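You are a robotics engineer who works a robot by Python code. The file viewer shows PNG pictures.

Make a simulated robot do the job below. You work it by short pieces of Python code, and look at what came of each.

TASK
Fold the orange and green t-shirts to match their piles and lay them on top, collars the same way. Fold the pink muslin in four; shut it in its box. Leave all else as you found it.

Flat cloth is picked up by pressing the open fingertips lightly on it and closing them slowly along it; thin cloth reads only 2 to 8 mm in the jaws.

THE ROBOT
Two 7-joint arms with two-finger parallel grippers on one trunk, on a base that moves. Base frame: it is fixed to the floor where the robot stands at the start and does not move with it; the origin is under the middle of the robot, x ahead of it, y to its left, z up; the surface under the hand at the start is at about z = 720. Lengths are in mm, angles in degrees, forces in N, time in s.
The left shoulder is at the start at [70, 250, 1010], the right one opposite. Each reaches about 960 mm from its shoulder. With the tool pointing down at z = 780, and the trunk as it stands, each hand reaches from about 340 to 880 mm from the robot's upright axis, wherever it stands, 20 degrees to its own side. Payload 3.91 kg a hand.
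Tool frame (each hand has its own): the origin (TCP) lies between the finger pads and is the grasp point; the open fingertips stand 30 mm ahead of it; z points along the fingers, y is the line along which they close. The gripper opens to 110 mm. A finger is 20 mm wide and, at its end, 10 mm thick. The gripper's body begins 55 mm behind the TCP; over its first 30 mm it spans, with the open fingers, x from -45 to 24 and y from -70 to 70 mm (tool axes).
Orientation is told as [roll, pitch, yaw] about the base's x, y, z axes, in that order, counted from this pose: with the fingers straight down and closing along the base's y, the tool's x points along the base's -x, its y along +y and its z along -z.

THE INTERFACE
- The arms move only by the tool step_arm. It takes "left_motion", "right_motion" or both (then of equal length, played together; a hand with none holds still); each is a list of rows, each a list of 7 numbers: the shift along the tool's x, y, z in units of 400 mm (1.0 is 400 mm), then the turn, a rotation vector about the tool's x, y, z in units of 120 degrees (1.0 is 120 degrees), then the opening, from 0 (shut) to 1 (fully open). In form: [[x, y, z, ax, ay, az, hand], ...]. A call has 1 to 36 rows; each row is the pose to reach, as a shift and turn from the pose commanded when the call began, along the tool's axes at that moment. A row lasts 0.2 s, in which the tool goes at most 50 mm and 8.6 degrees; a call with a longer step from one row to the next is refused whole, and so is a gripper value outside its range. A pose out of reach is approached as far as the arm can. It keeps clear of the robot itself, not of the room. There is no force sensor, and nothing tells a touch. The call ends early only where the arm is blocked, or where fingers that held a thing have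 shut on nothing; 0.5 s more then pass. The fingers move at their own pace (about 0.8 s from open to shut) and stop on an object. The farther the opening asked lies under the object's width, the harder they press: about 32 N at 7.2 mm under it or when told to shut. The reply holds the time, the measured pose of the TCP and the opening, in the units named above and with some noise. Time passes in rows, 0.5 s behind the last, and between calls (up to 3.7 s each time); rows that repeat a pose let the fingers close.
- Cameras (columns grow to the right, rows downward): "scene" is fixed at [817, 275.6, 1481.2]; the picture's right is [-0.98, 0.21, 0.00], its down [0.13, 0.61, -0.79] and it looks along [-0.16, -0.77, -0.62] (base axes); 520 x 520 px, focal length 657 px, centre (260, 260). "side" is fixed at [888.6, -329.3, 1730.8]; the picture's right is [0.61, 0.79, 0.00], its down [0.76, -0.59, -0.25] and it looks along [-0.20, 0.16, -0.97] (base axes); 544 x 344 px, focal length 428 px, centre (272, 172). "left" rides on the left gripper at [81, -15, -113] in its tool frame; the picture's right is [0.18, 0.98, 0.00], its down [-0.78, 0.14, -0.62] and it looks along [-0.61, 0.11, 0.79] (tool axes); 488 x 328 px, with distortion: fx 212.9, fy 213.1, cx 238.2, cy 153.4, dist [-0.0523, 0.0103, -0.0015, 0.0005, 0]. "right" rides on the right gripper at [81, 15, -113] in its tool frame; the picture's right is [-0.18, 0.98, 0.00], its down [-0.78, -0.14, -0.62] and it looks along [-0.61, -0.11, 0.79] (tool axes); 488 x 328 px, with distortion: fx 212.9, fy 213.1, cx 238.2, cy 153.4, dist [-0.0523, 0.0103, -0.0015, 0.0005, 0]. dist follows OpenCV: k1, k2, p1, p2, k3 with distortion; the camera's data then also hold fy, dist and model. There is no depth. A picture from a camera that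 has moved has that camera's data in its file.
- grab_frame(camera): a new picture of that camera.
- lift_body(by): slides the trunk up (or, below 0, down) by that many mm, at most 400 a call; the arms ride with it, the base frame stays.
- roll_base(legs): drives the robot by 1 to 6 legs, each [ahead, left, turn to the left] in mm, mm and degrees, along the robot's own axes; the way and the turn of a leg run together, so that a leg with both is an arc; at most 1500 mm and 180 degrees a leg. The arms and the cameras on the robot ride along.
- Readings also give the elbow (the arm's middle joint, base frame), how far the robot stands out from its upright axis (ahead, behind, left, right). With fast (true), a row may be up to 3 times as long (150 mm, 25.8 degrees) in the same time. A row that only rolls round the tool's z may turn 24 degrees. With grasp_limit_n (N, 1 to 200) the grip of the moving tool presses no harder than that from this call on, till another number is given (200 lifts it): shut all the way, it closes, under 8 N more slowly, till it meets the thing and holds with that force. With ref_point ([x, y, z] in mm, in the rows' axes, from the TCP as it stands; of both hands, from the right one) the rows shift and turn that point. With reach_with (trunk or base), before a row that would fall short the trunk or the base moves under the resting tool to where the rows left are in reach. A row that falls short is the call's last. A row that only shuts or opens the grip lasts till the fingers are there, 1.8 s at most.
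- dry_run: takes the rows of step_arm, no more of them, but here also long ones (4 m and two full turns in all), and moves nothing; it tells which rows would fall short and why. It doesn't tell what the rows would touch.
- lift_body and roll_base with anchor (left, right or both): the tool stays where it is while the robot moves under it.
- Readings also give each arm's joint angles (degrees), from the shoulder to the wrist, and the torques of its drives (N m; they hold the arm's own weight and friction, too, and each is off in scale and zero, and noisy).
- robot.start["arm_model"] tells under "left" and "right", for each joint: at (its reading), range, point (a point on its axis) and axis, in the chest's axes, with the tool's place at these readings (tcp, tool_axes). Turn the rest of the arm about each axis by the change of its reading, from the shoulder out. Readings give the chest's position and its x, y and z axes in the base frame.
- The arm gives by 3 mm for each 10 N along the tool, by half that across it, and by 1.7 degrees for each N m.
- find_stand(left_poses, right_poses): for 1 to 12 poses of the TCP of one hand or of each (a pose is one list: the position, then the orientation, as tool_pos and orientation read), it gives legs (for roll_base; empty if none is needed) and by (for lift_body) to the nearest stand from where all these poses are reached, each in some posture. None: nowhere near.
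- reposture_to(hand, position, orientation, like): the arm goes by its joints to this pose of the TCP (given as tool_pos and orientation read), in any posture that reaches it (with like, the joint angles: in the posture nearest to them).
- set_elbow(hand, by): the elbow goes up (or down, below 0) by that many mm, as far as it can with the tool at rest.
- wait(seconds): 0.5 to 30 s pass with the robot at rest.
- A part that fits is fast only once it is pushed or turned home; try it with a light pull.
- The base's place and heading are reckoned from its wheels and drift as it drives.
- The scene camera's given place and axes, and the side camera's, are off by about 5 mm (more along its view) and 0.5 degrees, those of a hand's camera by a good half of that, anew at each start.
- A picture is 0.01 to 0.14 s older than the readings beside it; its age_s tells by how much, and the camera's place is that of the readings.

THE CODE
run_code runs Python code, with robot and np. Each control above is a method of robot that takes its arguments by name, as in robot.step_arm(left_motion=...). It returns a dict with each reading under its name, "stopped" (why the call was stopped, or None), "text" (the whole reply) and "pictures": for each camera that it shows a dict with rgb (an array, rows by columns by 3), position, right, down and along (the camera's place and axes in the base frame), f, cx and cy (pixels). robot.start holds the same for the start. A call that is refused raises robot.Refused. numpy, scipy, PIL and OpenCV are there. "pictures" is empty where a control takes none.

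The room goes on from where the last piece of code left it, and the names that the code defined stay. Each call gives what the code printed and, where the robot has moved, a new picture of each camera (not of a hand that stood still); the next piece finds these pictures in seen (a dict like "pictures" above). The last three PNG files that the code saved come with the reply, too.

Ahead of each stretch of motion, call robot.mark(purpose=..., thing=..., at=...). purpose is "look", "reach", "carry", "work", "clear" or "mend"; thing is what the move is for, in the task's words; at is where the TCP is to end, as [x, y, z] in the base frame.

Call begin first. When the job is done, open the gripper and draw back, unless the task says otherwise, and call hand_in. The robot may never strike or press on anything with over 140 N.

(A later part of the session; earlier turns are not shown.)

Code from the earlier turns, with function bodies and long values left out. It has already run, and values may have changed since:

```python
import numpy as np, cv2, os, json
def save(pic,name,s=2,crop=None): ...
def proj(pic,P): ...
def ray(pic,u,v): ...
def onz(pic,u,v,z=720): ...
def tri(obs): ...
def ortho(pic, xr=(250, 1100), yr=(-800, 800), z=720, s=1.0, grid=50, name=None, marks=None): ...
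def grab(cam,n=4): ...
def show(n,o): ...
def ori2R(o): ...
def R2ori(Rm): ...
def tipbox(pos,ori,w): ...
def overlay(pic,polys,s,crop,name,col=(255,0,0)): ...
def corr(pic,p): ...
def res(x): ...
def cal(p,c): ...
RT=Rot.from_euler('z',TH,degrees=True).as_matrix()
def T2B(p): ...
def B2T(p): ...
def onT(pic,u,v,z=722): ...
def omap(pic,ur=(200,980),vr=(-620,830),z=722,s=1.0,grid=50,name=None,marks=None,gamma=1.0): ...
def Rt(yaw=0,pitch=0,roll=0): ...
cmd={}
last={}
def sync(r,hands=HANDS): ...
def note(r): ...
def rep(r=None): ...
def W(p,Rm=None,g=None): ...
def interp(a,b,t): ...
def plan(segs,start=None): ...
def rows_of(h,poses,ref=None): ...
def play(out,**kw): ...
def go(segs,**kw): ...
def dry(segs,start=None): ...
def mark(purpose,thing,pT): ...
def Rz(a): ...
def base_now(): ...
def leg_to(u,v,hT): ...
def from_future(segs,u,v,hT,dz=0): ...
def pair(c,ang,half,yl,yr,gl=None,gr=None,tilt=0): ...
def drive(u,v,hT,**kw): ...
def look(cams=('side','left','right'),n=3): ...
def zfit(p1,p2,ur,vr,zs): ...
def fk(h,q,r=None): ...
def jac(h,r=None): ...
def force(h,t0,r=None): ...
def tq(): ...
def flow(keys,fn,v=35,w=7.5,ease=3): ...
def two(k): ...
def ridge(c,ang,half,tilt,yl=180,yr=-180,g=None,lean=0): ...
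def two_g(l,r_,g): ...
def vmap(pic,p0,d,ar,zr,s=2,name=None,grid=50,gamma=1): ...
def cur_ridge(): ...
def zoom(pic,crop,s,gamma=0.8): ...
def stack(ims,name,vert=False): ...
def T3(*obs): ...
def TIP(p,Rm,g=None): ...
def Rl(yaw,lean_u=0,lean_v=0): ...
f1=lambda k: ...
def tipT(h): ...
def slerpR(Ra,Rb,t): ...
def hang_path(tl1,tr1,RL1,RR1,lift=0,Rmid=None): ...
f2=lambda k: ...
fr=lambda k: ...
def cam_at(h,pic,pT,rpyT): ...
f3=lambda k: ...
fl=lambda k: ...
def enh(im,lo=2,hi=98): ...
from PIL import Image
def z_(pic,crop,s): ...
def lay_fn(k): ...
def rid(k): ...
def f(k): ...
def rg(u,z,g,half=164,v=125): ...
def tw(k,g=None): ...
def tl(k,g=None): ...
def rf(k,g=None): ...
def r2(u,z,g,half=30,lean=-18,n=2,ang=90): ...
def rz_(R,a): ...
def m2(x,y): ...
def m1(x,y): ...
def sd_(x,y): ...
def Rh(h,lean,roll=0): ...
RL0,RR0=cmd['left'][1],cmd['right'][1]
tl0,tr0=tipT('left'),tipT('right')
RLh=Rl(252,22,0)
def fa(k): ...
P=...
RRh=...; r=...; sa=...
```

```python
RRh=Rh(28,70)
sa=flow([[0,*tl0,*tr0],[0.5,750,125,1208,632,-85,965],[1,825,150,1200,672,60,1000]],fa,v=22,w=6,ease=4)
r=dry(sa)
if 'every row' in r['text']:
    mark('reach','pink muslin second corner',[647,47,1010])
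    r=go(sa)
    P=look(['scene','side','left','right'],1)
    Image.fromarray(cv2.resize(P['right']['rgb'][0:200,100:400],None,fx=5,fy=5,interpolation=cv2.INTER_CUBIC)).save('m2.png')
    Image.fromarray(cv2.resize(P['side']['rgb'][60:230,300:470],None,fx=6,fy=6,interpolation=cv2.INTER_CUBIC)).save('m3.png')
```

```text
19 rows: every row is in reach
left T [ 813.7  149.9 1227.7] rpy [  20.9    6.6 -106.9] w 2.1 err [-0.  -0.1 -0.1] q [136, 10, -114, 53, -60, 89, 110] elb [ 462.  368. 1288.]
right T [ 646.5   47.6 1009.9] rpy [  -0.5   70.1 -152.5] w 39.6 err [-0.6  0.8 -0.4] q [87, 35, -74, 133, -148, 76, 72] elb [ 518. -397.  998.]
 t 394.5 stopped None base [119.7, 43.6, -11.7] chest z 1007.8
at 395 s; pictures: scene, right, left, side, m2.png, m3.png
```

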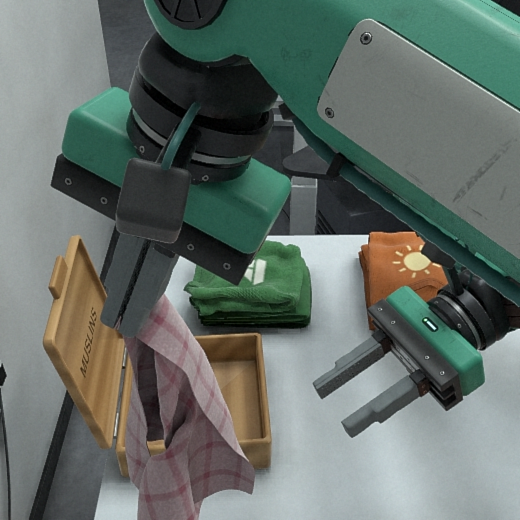

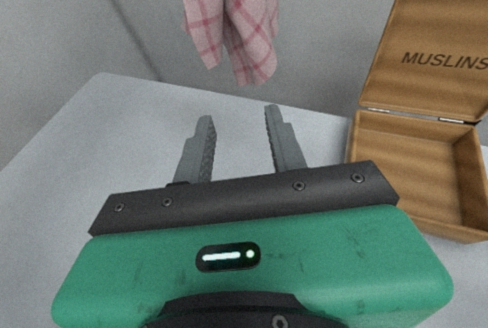

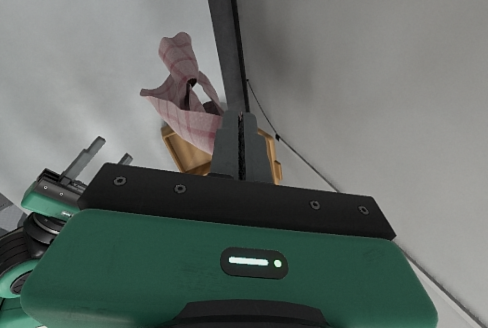

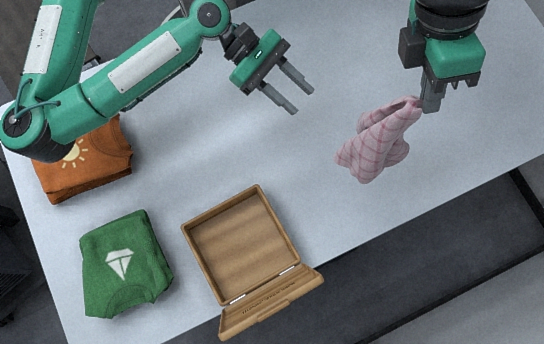

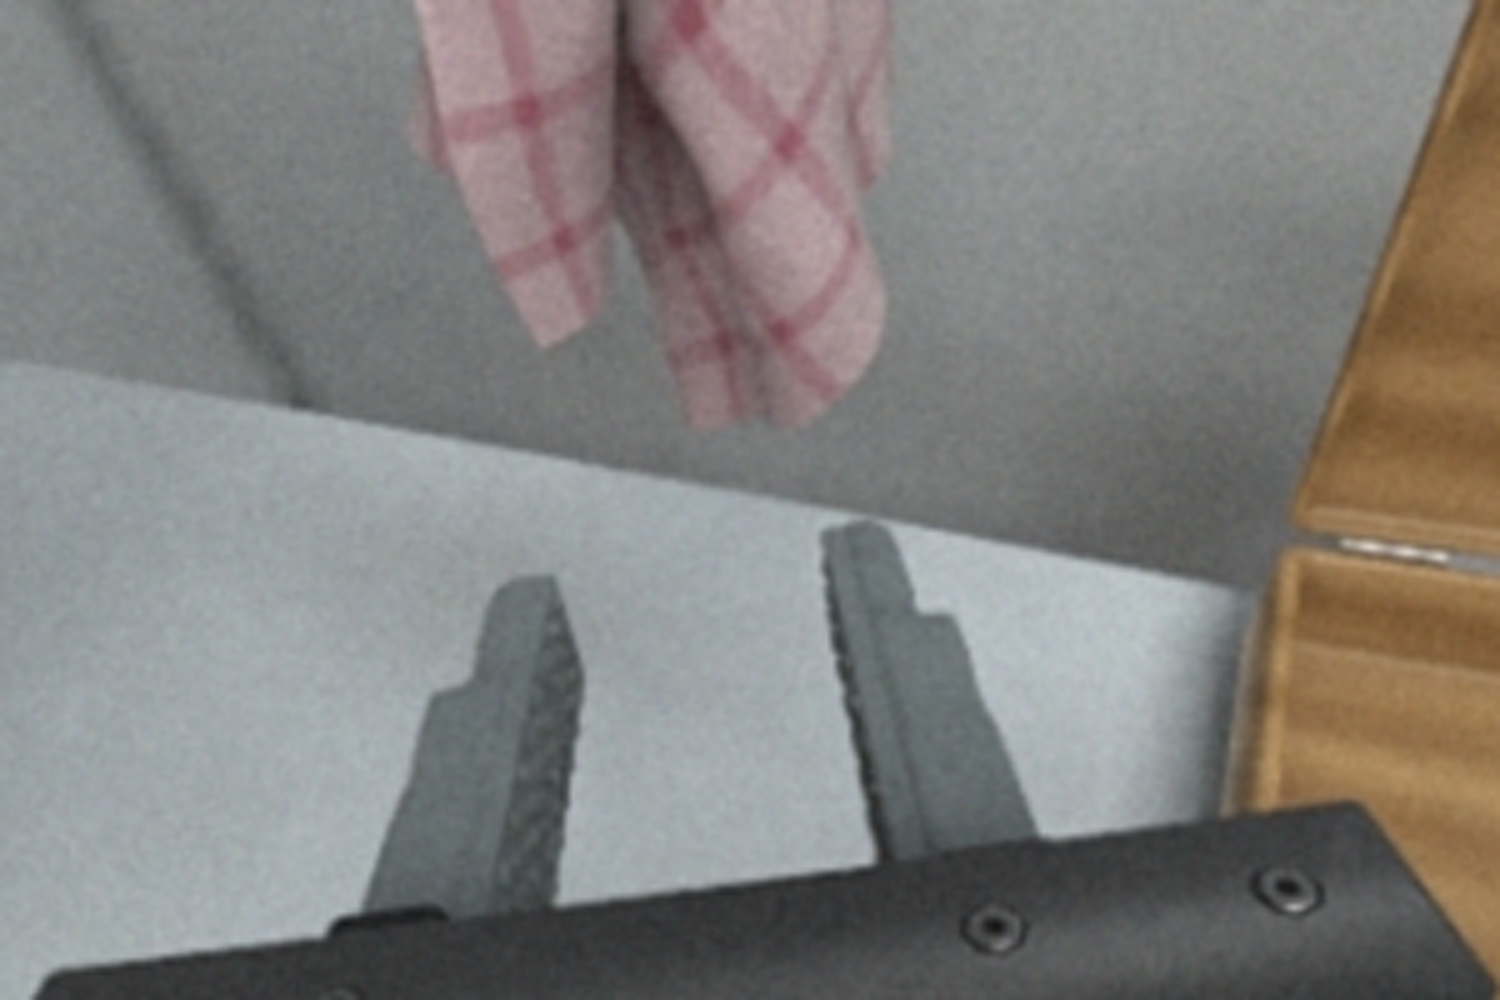

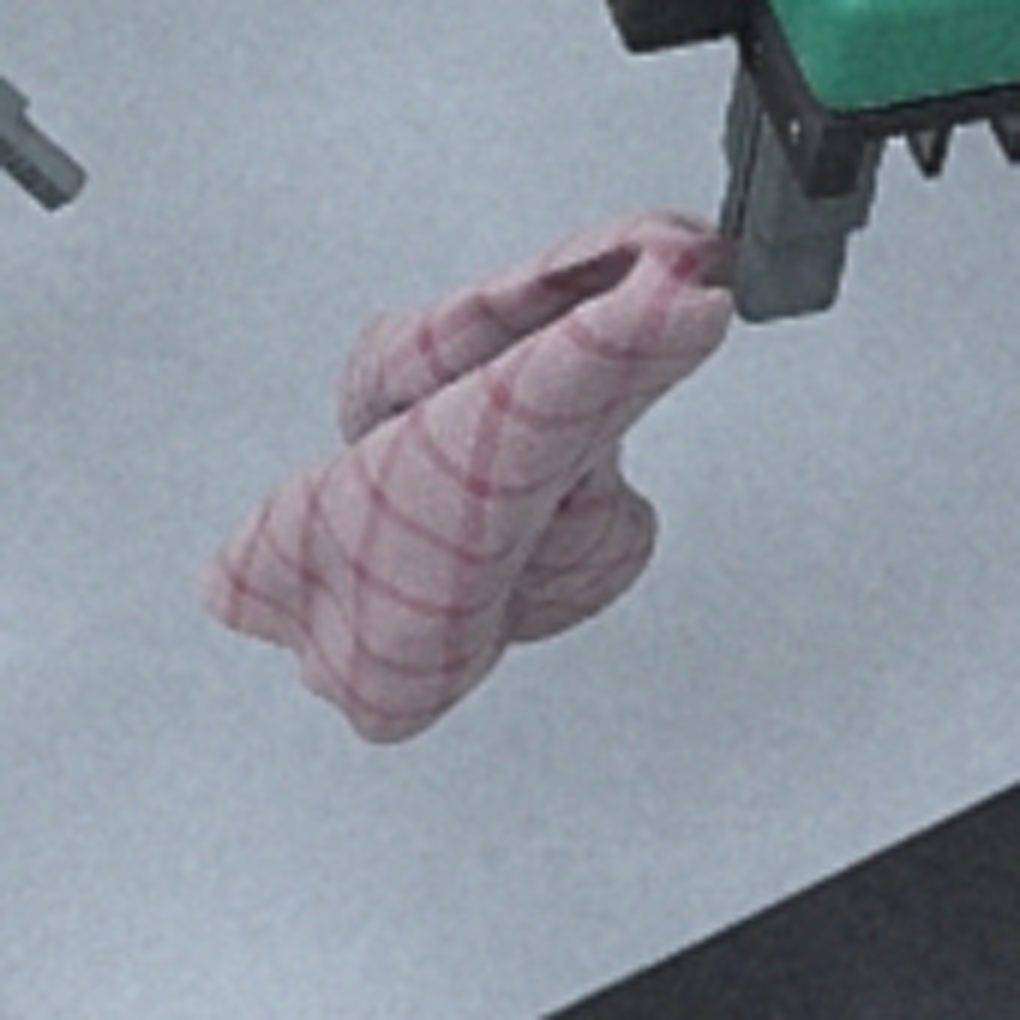

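```python
Fs=[look(['right','scene','left'],1) for i in range(3)]
Image.fromarray(np.hstack([cv2.resize(F['right']['rgb'][0:100,170:290],None,fx=5,fy=5,interpolation=cv2.INTER_CUBIC) for F in Fs])).save('m2.png')
def zc(pic,crop,s):
    x0,y0,x1,y1=crop
    im=cv2.resize(pic['rgb'][y0:y1,x0:x1],None,fx=s,fy=s,interpolation=cv2.INTER_CUBIC).copy()
    for x in range((x0//10+1)*10,x1,10):
        cv2.line(im,(int((x-x0+.5)*s),0),(int((x-x0+.5)*s),8),(255,255,0),1); cv2.putText(im,str(x),(int((x-x0)*s)-8,20),0,0.4,(255,255,0),1)
    for y in range((y0//10+1)*10,y1,10):
        cv2.line(im,(0,int((y-y0+.5)*s)),(8,int((y-y0+.5)*s)),(255,255,0),1); cv2.putText(im,str(y),(10,int((y-y0+.5)*s)+4),0,0.4,(255,255,0),1)
    return im
F=Fs[-1]
Image.fromarray(np.hstack([zc(F['right'],(175,0,245,100),8),zc(F['scene'],(185,420,265,520),8),zc(F['left'],(130,50,210,150),8)])).save('m.png')
```

```text
at 395 s; pictures: m2.png, m.png
```

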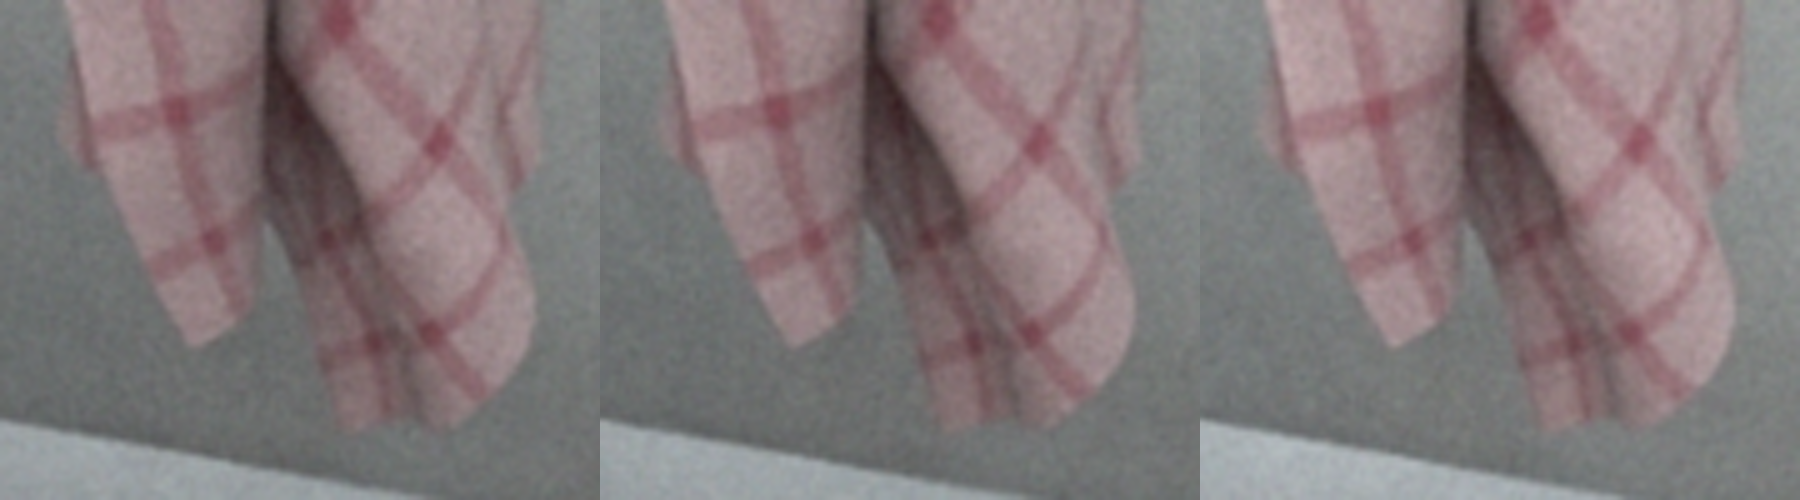

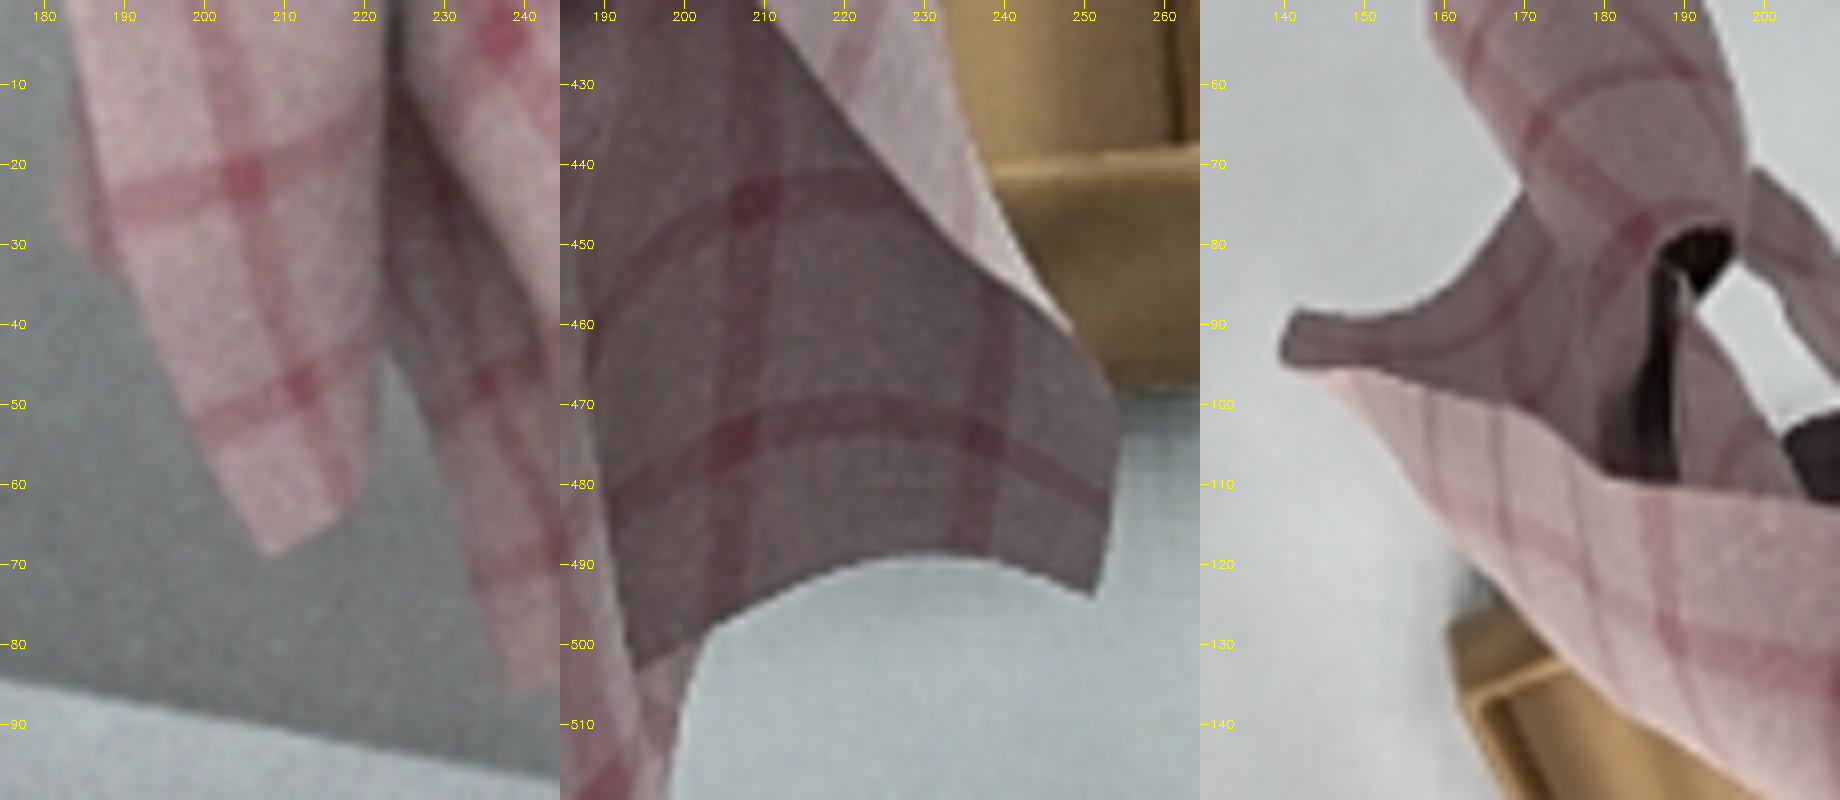

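```python
R_,S_,L_=F['right'],F['scene'],F['left']
print('corner',T3((R_,208.5,68.8),(S_,251.5,494)),T3((R_,208.5,68.8),(L_,141.5,88.3)))
print('AD1',T3((R_,200,53),(S_,253,483)))
print('bottom1',T3((R_,218,62),(S_,236,489)))
print('cross',T3((R_,212.5,47.5),(S_,237,474)))
r=robot.wait(seconds=1.5)
F=look(['right','scene','left'],1)
Image.fromarray(np.hstack([zc(F['right'],(175,0,245,100),8),zc(F['scene'],(185,420,265,520),8),zc(F['left'],(130,50,210,150),8)])).save('m.png')
```

```text
corner (array([744. , 131.6, 983.7]), array([1.1, 1.1])) (array([746.3, 133.2, 981.4]), array([1.2, 1.2]))
AD1 (array([ 742.6,  134.2, 1003.7]), array([1.3, 1.3]))
bottom1 (array([757.1, 126.6, 983.3]), array([0.9, 0.9]))
cross (array([ 755.4,  125.9, 1002.8]), array([1.9, 1.9]))
at 396 s; pictures: scene, side, m.png
```

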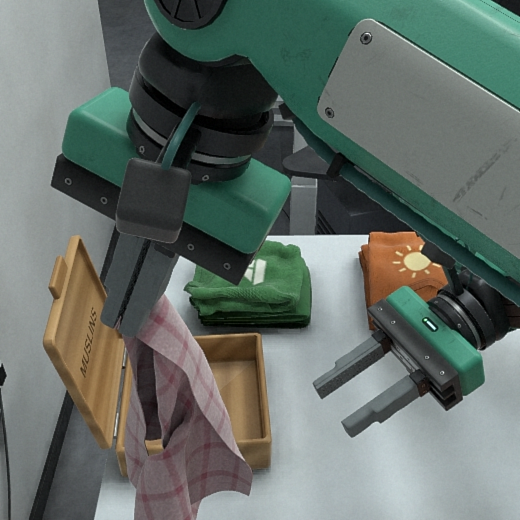

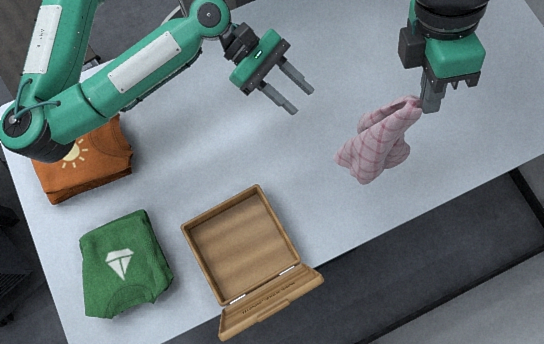

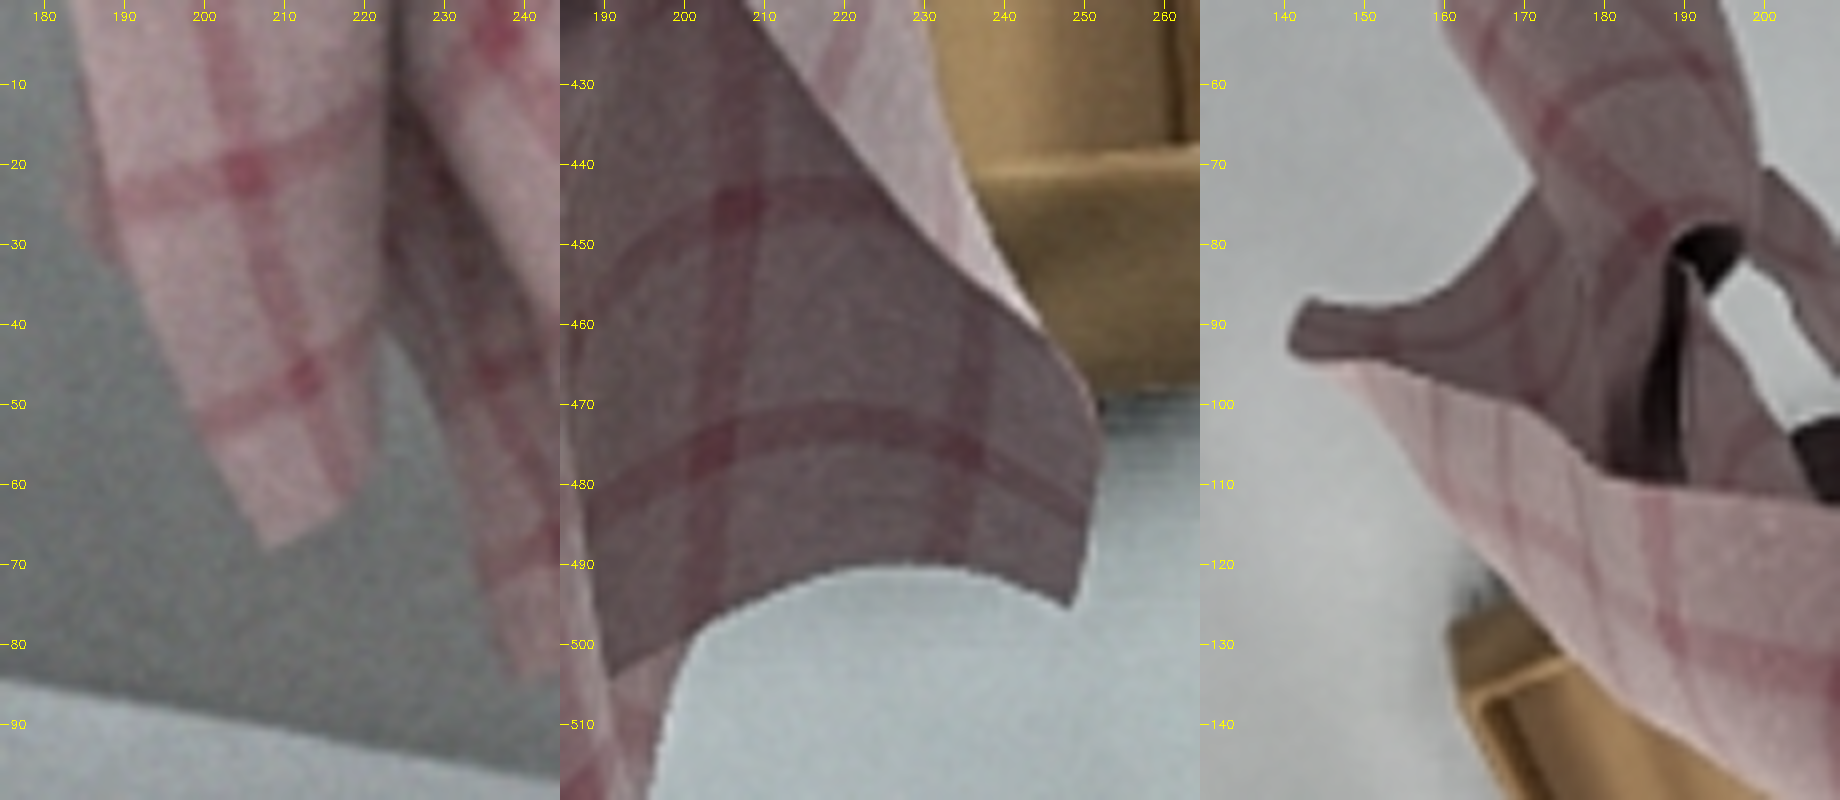

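```python
R_,S_,L_=F['right'],F['scene'],F['left']
print('corner',T3((R_,208.5,68),(S_,248.5,495.5)),T3((R_,208.5,68),(L_,143,87)))
RR0=cmd['right'][1]; tr0=tipT('right')
for h,ln in [(8,66),(12,66),(16,66),(20,66)]:
    RRg=Rh(h,ln); d=Rz(h)@np.array([1.,0,0]); tgt=np.array([763,131,990.])
    pre=tgt-45*d+[0,0,8]
    sa=flow([[0,*tr0],[1,*pre],[1,*tgt]],lambda k:{'right':TIP(k[1:4],slerpR(RR0,RRg,k[0]),36)},v=20,ease=2)
    r=dry(sa)
    if 'every row' in r['text']: break
print(h)
if 'every row' in r['text']:
    mark('reach','pink muslin second corner',[736,127,1002])
    r=go(sa)
    F=look(['right','scene','left'],1)
    Image.fromarray(np.hstack([zc(F['right'],(180,40,300,170),6),zc(F['scene'],(190,390,330,520),6),zc(F['left'],(90,40,200,170),6)])).save('m.png')
```

```text
corner (array([746.3, 132.7, 983. ]), array([1.4, 1.4])) (array([748.7, 134.4, 980.6]), array([1.6, 1.6]))
9 rows: every row is in reach
8
left T [ 813.5  150.7 1227.7] rpy [  20.9    6.6 -106.9] w 2.1 err [-0.2  0.7 -0.1] q [136, 9, -115, 53, -59, 89, 110] elb [ 459.  365. 1288.]
right T [ 735.6  127.1 1001.7] rpy [  -0.3   66.  -172.2] w 35.6 err [-0.2 -0.1 -0.5] q [94, 15, -82, 109, -150, 90, 82] elb [ 571. -265. 1035.]
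 t 399.1 stopped None base [119.7, 43.6, -11.7] chest z 1005.0
at 399 s; pictures: scene, right, side
```

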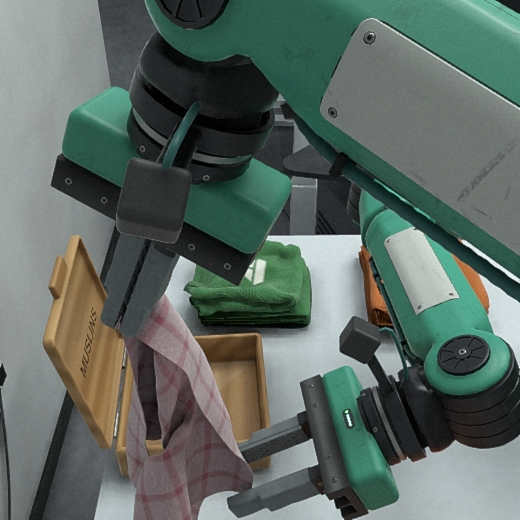

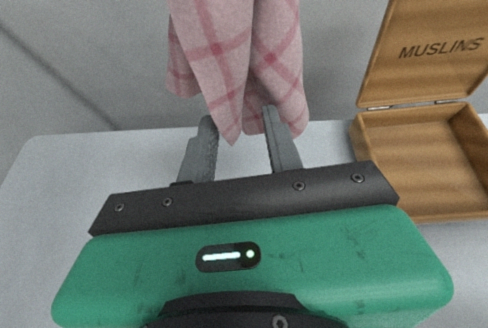

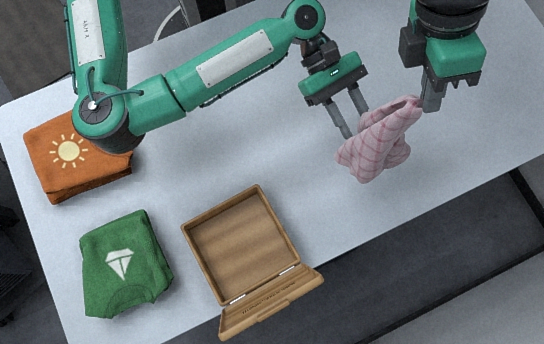

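```python
r=go([{'right':(None,None,0),'n':5},{'right':(None,None,0),'n':1}])
if last['right_width']>0.6:
    fn=hang_path([772,95,1035],[550,95,1035],Rl(185,5,0),Rl(-180,8,0))
    segs=flow([[0],[1]],fn,v=24,w=6)
    r=dry(segs)
    if 'every row' in r['text']:
        mark('work','pink muslin',[661,95,1065])
        r=go(segs)
        P=look(['scene','side','left','right'],1)
        Image.fromarray(vmap(P['scene'],[0,95],[1,0],(500,820),(740,1080),s=3)).save('m.png')
        Image.fromarray(vmap(P['side'],[0,95],[1,0],(500,820),(740,1080),s=3)).save('m2.png')
```

```text
left T [ 813.6  150.6 1227.7] rpy [  20.9    6.6 -106.9] w 2.1 err [-0.2  0.6 -0.1] q [136, 9, -115, 53, -59, 89, 110] elb [ 459.  365. 1288.]
right T [ 735.   126.5 1001.5] rpy [  -0.2   66.2 -172. ] w 1.8 err [-0.9 -0.7 -0.7] q [94, 15, -82, 109, -150, 90, 82] elb [ 571. -266. 1034.]
 t 406.1 stopped None base [119.7, 43.6, -11.7] chest z 1005.0
15 rows: every row is in reach
left T [ 769.5   94.4 1064.8] rpy [   0.4    4.7 -174.9] w 2.1 err [ 0.1 -0.6 -0.1] q [124, 11, -108, 68, -60, 90, 58] elb [ 512.  378. 1223.]
right T [ 545.4   94.5 1064.1] rpy [  -0.2    7.9 -179.8] w 1.8 err [-0.4 -0.5 -0.6] q [117, 16, -80, 106, -68, 99, 93] elb [ 528. -270. 1188.]
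 t 410.2 stopped None base [119.7, 43.6, -11.7] chest z 1008.4
at 411 s; pictures: scene, right, left, side, m.png, m2.png
```

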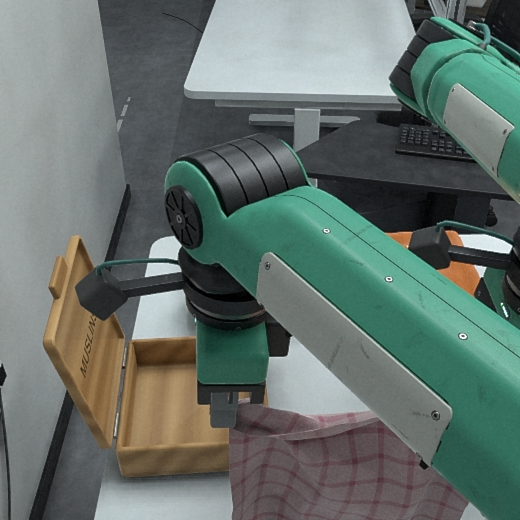

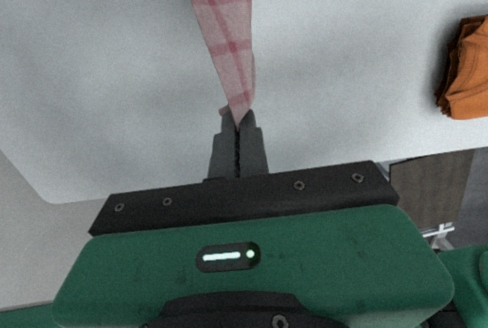

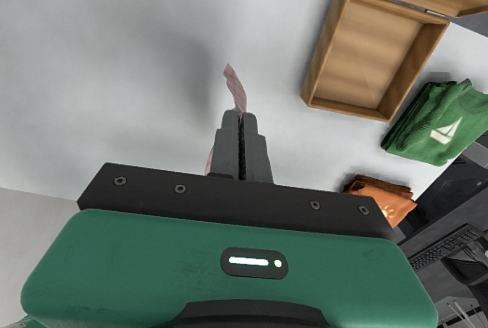

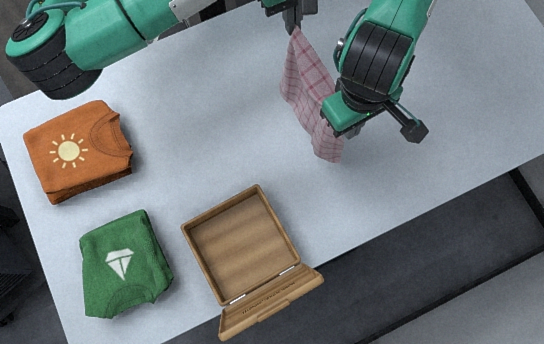

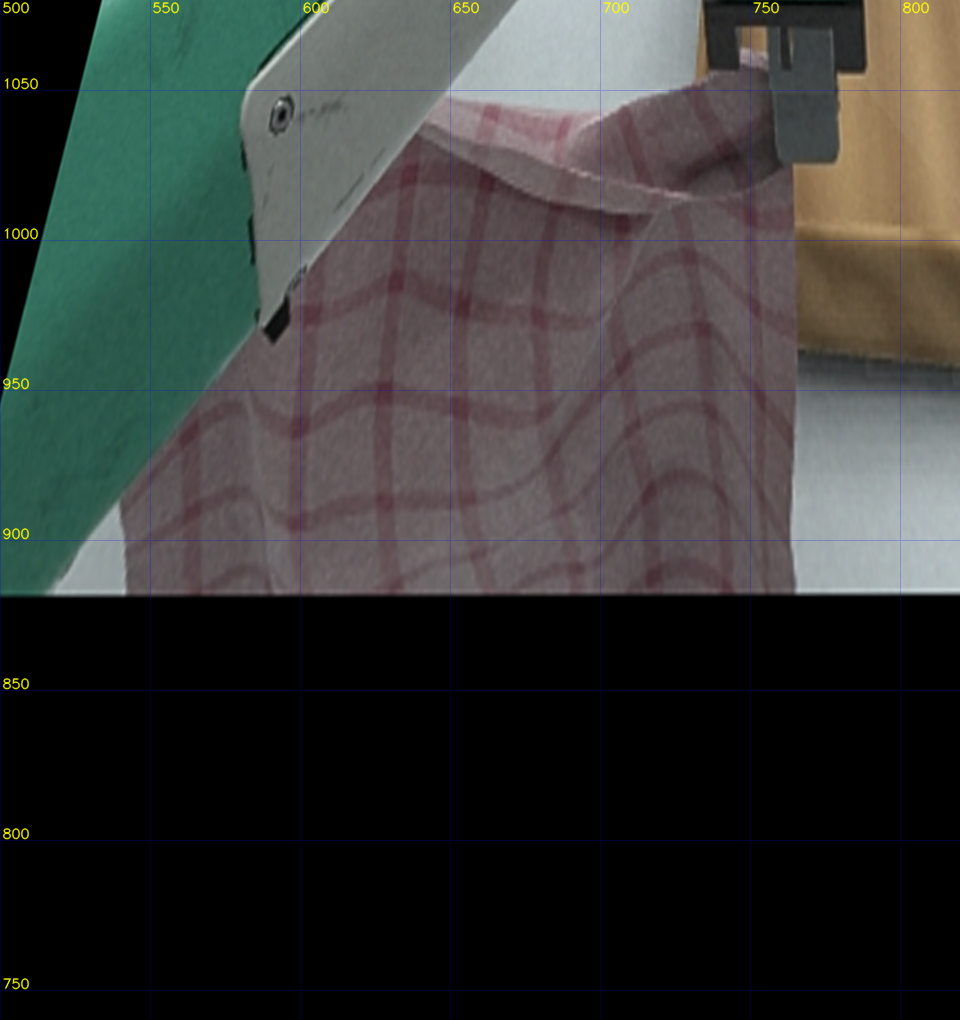

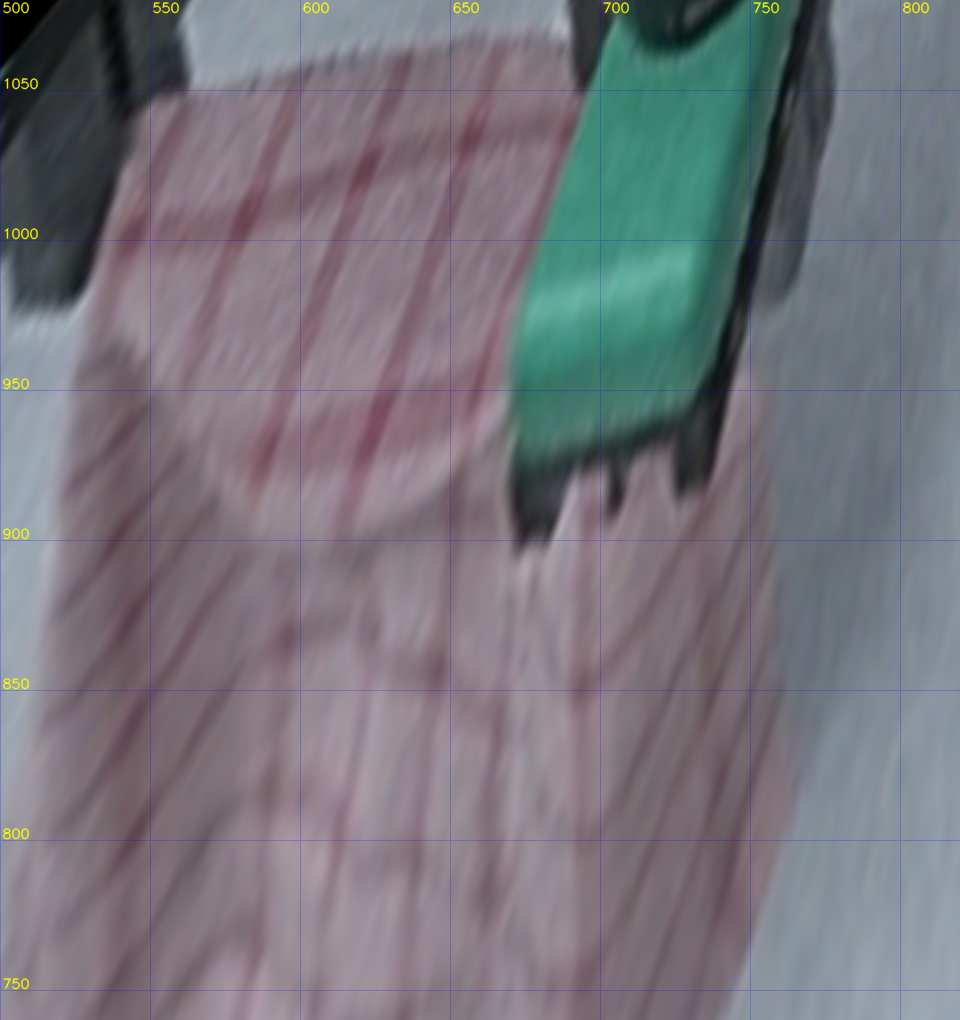

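```python
Image.fromarray(zc(P['side'],(260,10,370,175),8)).save('m.png')
Image.fromarray(zc(P['scene'],(200,380,480,520),5)).save('m2.png')
Image.fromarray(np.hstack([zc(P['left'],(190,50,280,190),7),zc(P['right'],(180,0,280,140),7)])).save('m3.png')
```

```text
at 411 s; pictures: m.png, m2.png, m3.png
```

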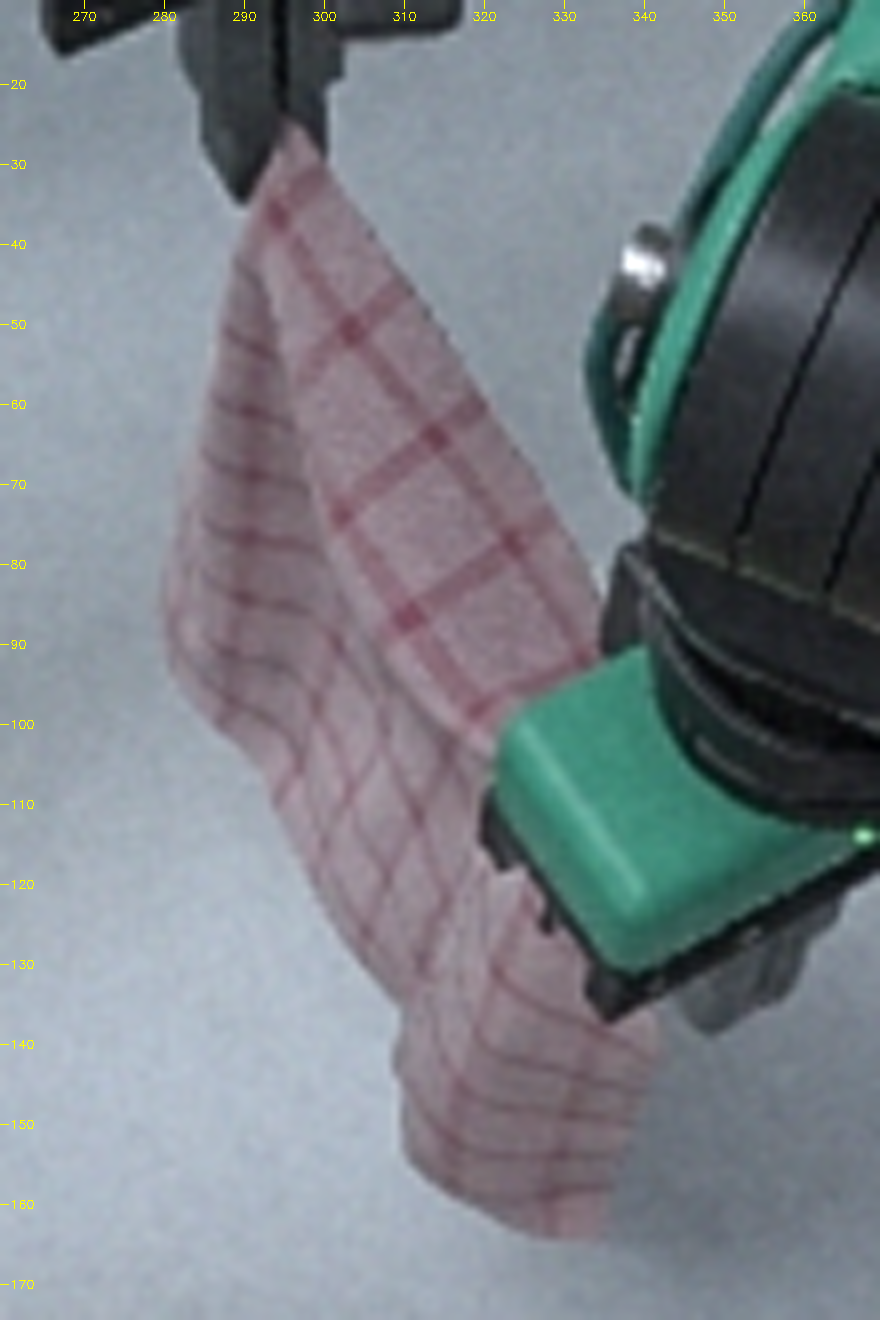

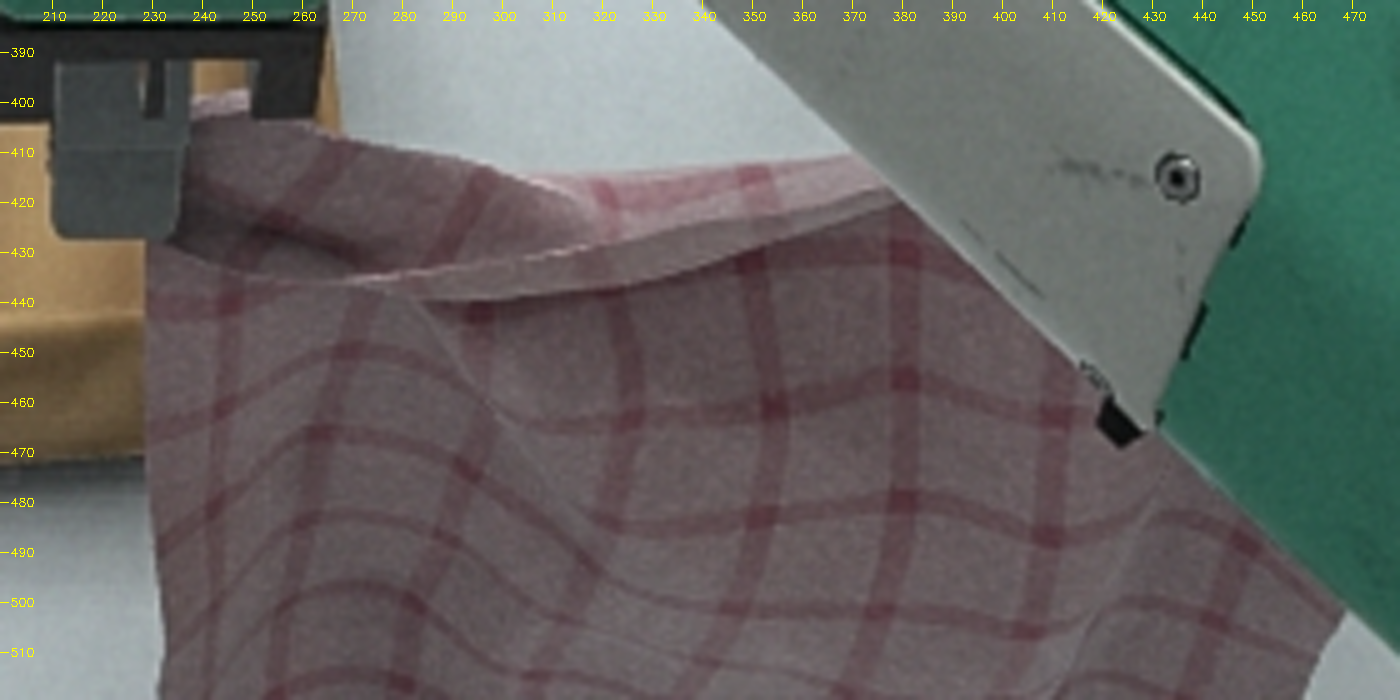

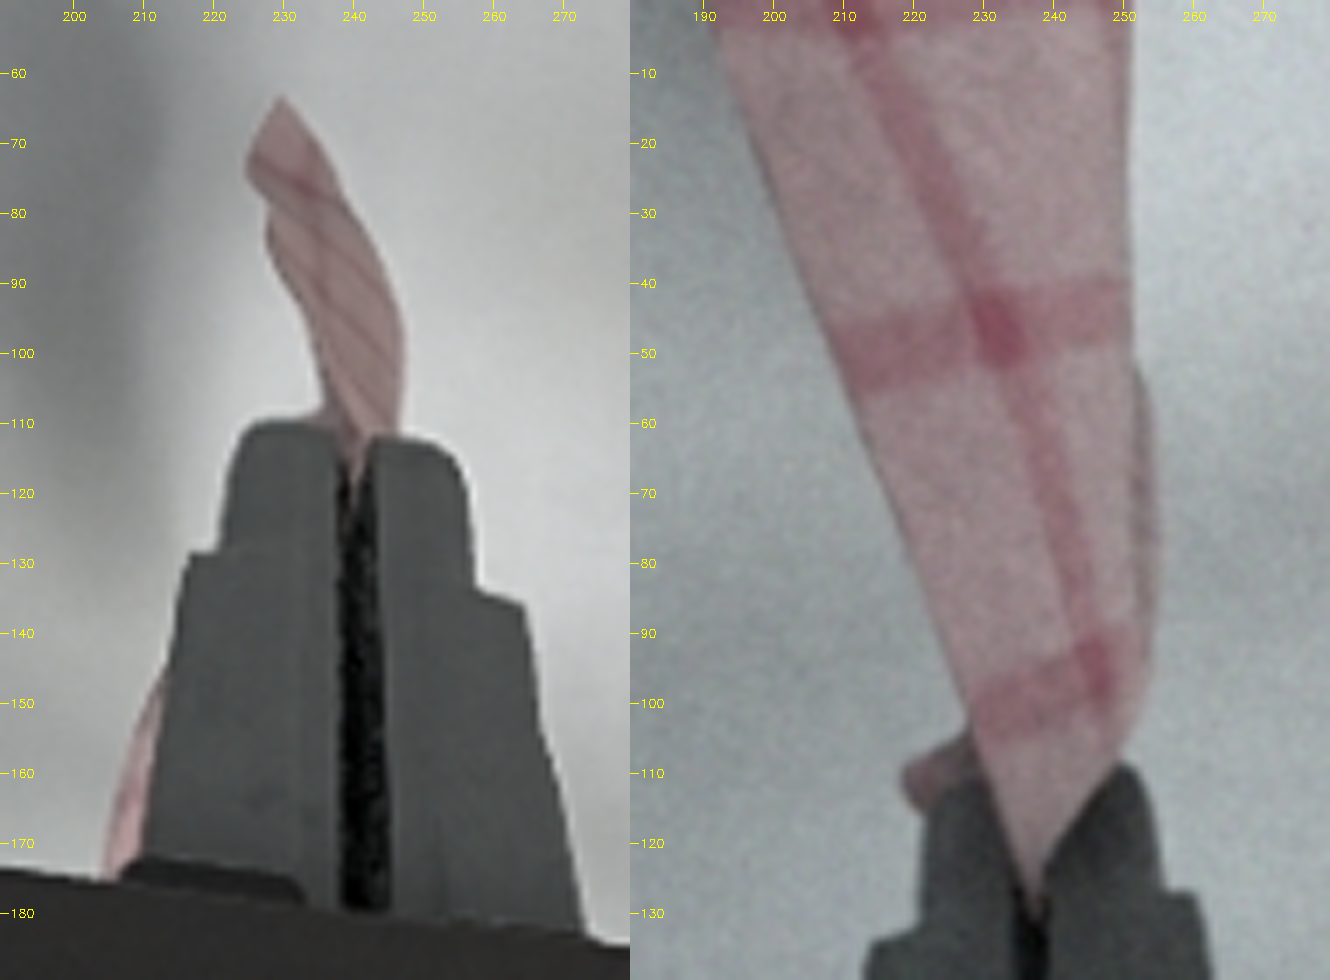

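```python
S=dict(P['side']); S['position']=np.array(S['position'])+T2B([5,7,0])-T2B([0,0,0])
print('B',T3((P['left'],229.5,63.5),(S,334,164)))
print('C',T3((P['right'],219,111),(S,281,87)))
print('x1',T3((P['right'],246,96),(S,294,36.3)))
print('x2',T3((P['right'],231.5,47),(S,303,50.3)))
print('x3',T3((P['right'],211,0),(S,314,64)))
print('e1',T3((P['right'],229,104),(S,299,31)))
print('e2',T3((P['right'],209,52),(S,310.5,45.5)))
for q in [(299,31),(310.5,45.5),(320,60),(328.5,74.5)]: print(onT(S,*q,1040).round())
for q in [(269,408),(297,413),(320,429),(350,423)]: print(onT(P['scene'],*q,1040).round())
```

```text
B (array([767.7, 103.9, 803.5]), array([1.4, 1.4]))
C (array([258.5, 255.9, 107.2]), array([18.6, 18.6]))
x1 (array([ 574.3,   85.1, 1050.8]), array([1.1, 1.1]))
x2 (array([ 603.1,   89.3, 1044.2]), array([0.8, 0.8]))
x3 (array([ 630.1,   97.9, 1032.8]), array([1.2, 1.2]))
e1 (array([ 572.4,   95.9, 1056.8]), array([0.8, 0.8]))
e2 (array([ 603.1,  103. , 1049.7]), array([1.2, 1.2]))
[ 564.  102. 1040.]
[ 599.  108. 1040.]
[ 631.  110. 1040.]
[ 663.  110. 1040.]
[ 730.   86. 1040.]
[ 707.   91. 1040.]
[ 689.  107. 1040.]
[ 664.  102. 1040.]
at 411 s; pictures: none, as the robot has not moved
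```

```python
def mz(k,gl=None,gr=None):
    ul,ur,v,z,yl,lul,lur,lv=k
    return {'left':TIP([ul,v,z],Rl(yl,lul,lv),gl),'right':TIP([ur,v,z-3],Rl(-180,lur,lv),gr)}
keys=[[772,550,95,1035,185,5,8,0],[775,545,98,965,180,8,-8,0],[775,544,135,937,178,8,-10,0],[775,544,200,882,172,8,-10,0],[775,544,255,838,165,8,-10,5]]
sd=flow(keys,mz,v=18)
r=dry(sd)
if 'every row' in r['text']:
    mark('work','pink muslin first fold',[660,255,868])
    r=go(sd)
    P=look(['side','left','right'],2)
    Image.fromarray(omap(P['side'],(490,830),(60,380),s=3,grid=20)).save('m.png')
    Image.fromarray(np.hstack([P['left']['rgb'],P['right']['rgb']])).resize((1952,656)).save('m2.png')
```

```text
19 rows: every row is in reach
left T [770.1 252.7 867.1] rpy [ -7.    6.6 164.2] w 2.1 err [-0.7  0.3 -0.5] q [114, 31, -118, 91, -79, 74, 40] elb [ 504.  509. 1144.]
right T [548.9 253.1 863.7] rpy [  -5.2   -9.8 -179. ] w 1.8 err [-0.3  0.7 -0.7] q [96, -4, -90, 89, -74, 84, 92] elb [ 576. -135. 1053.]
 t 415.7 stopped None base [119.7, 43.6, -11.7] chest z 1008.0
at 416 s; pictures: scene, right, left, side, m.png, m2.png
```

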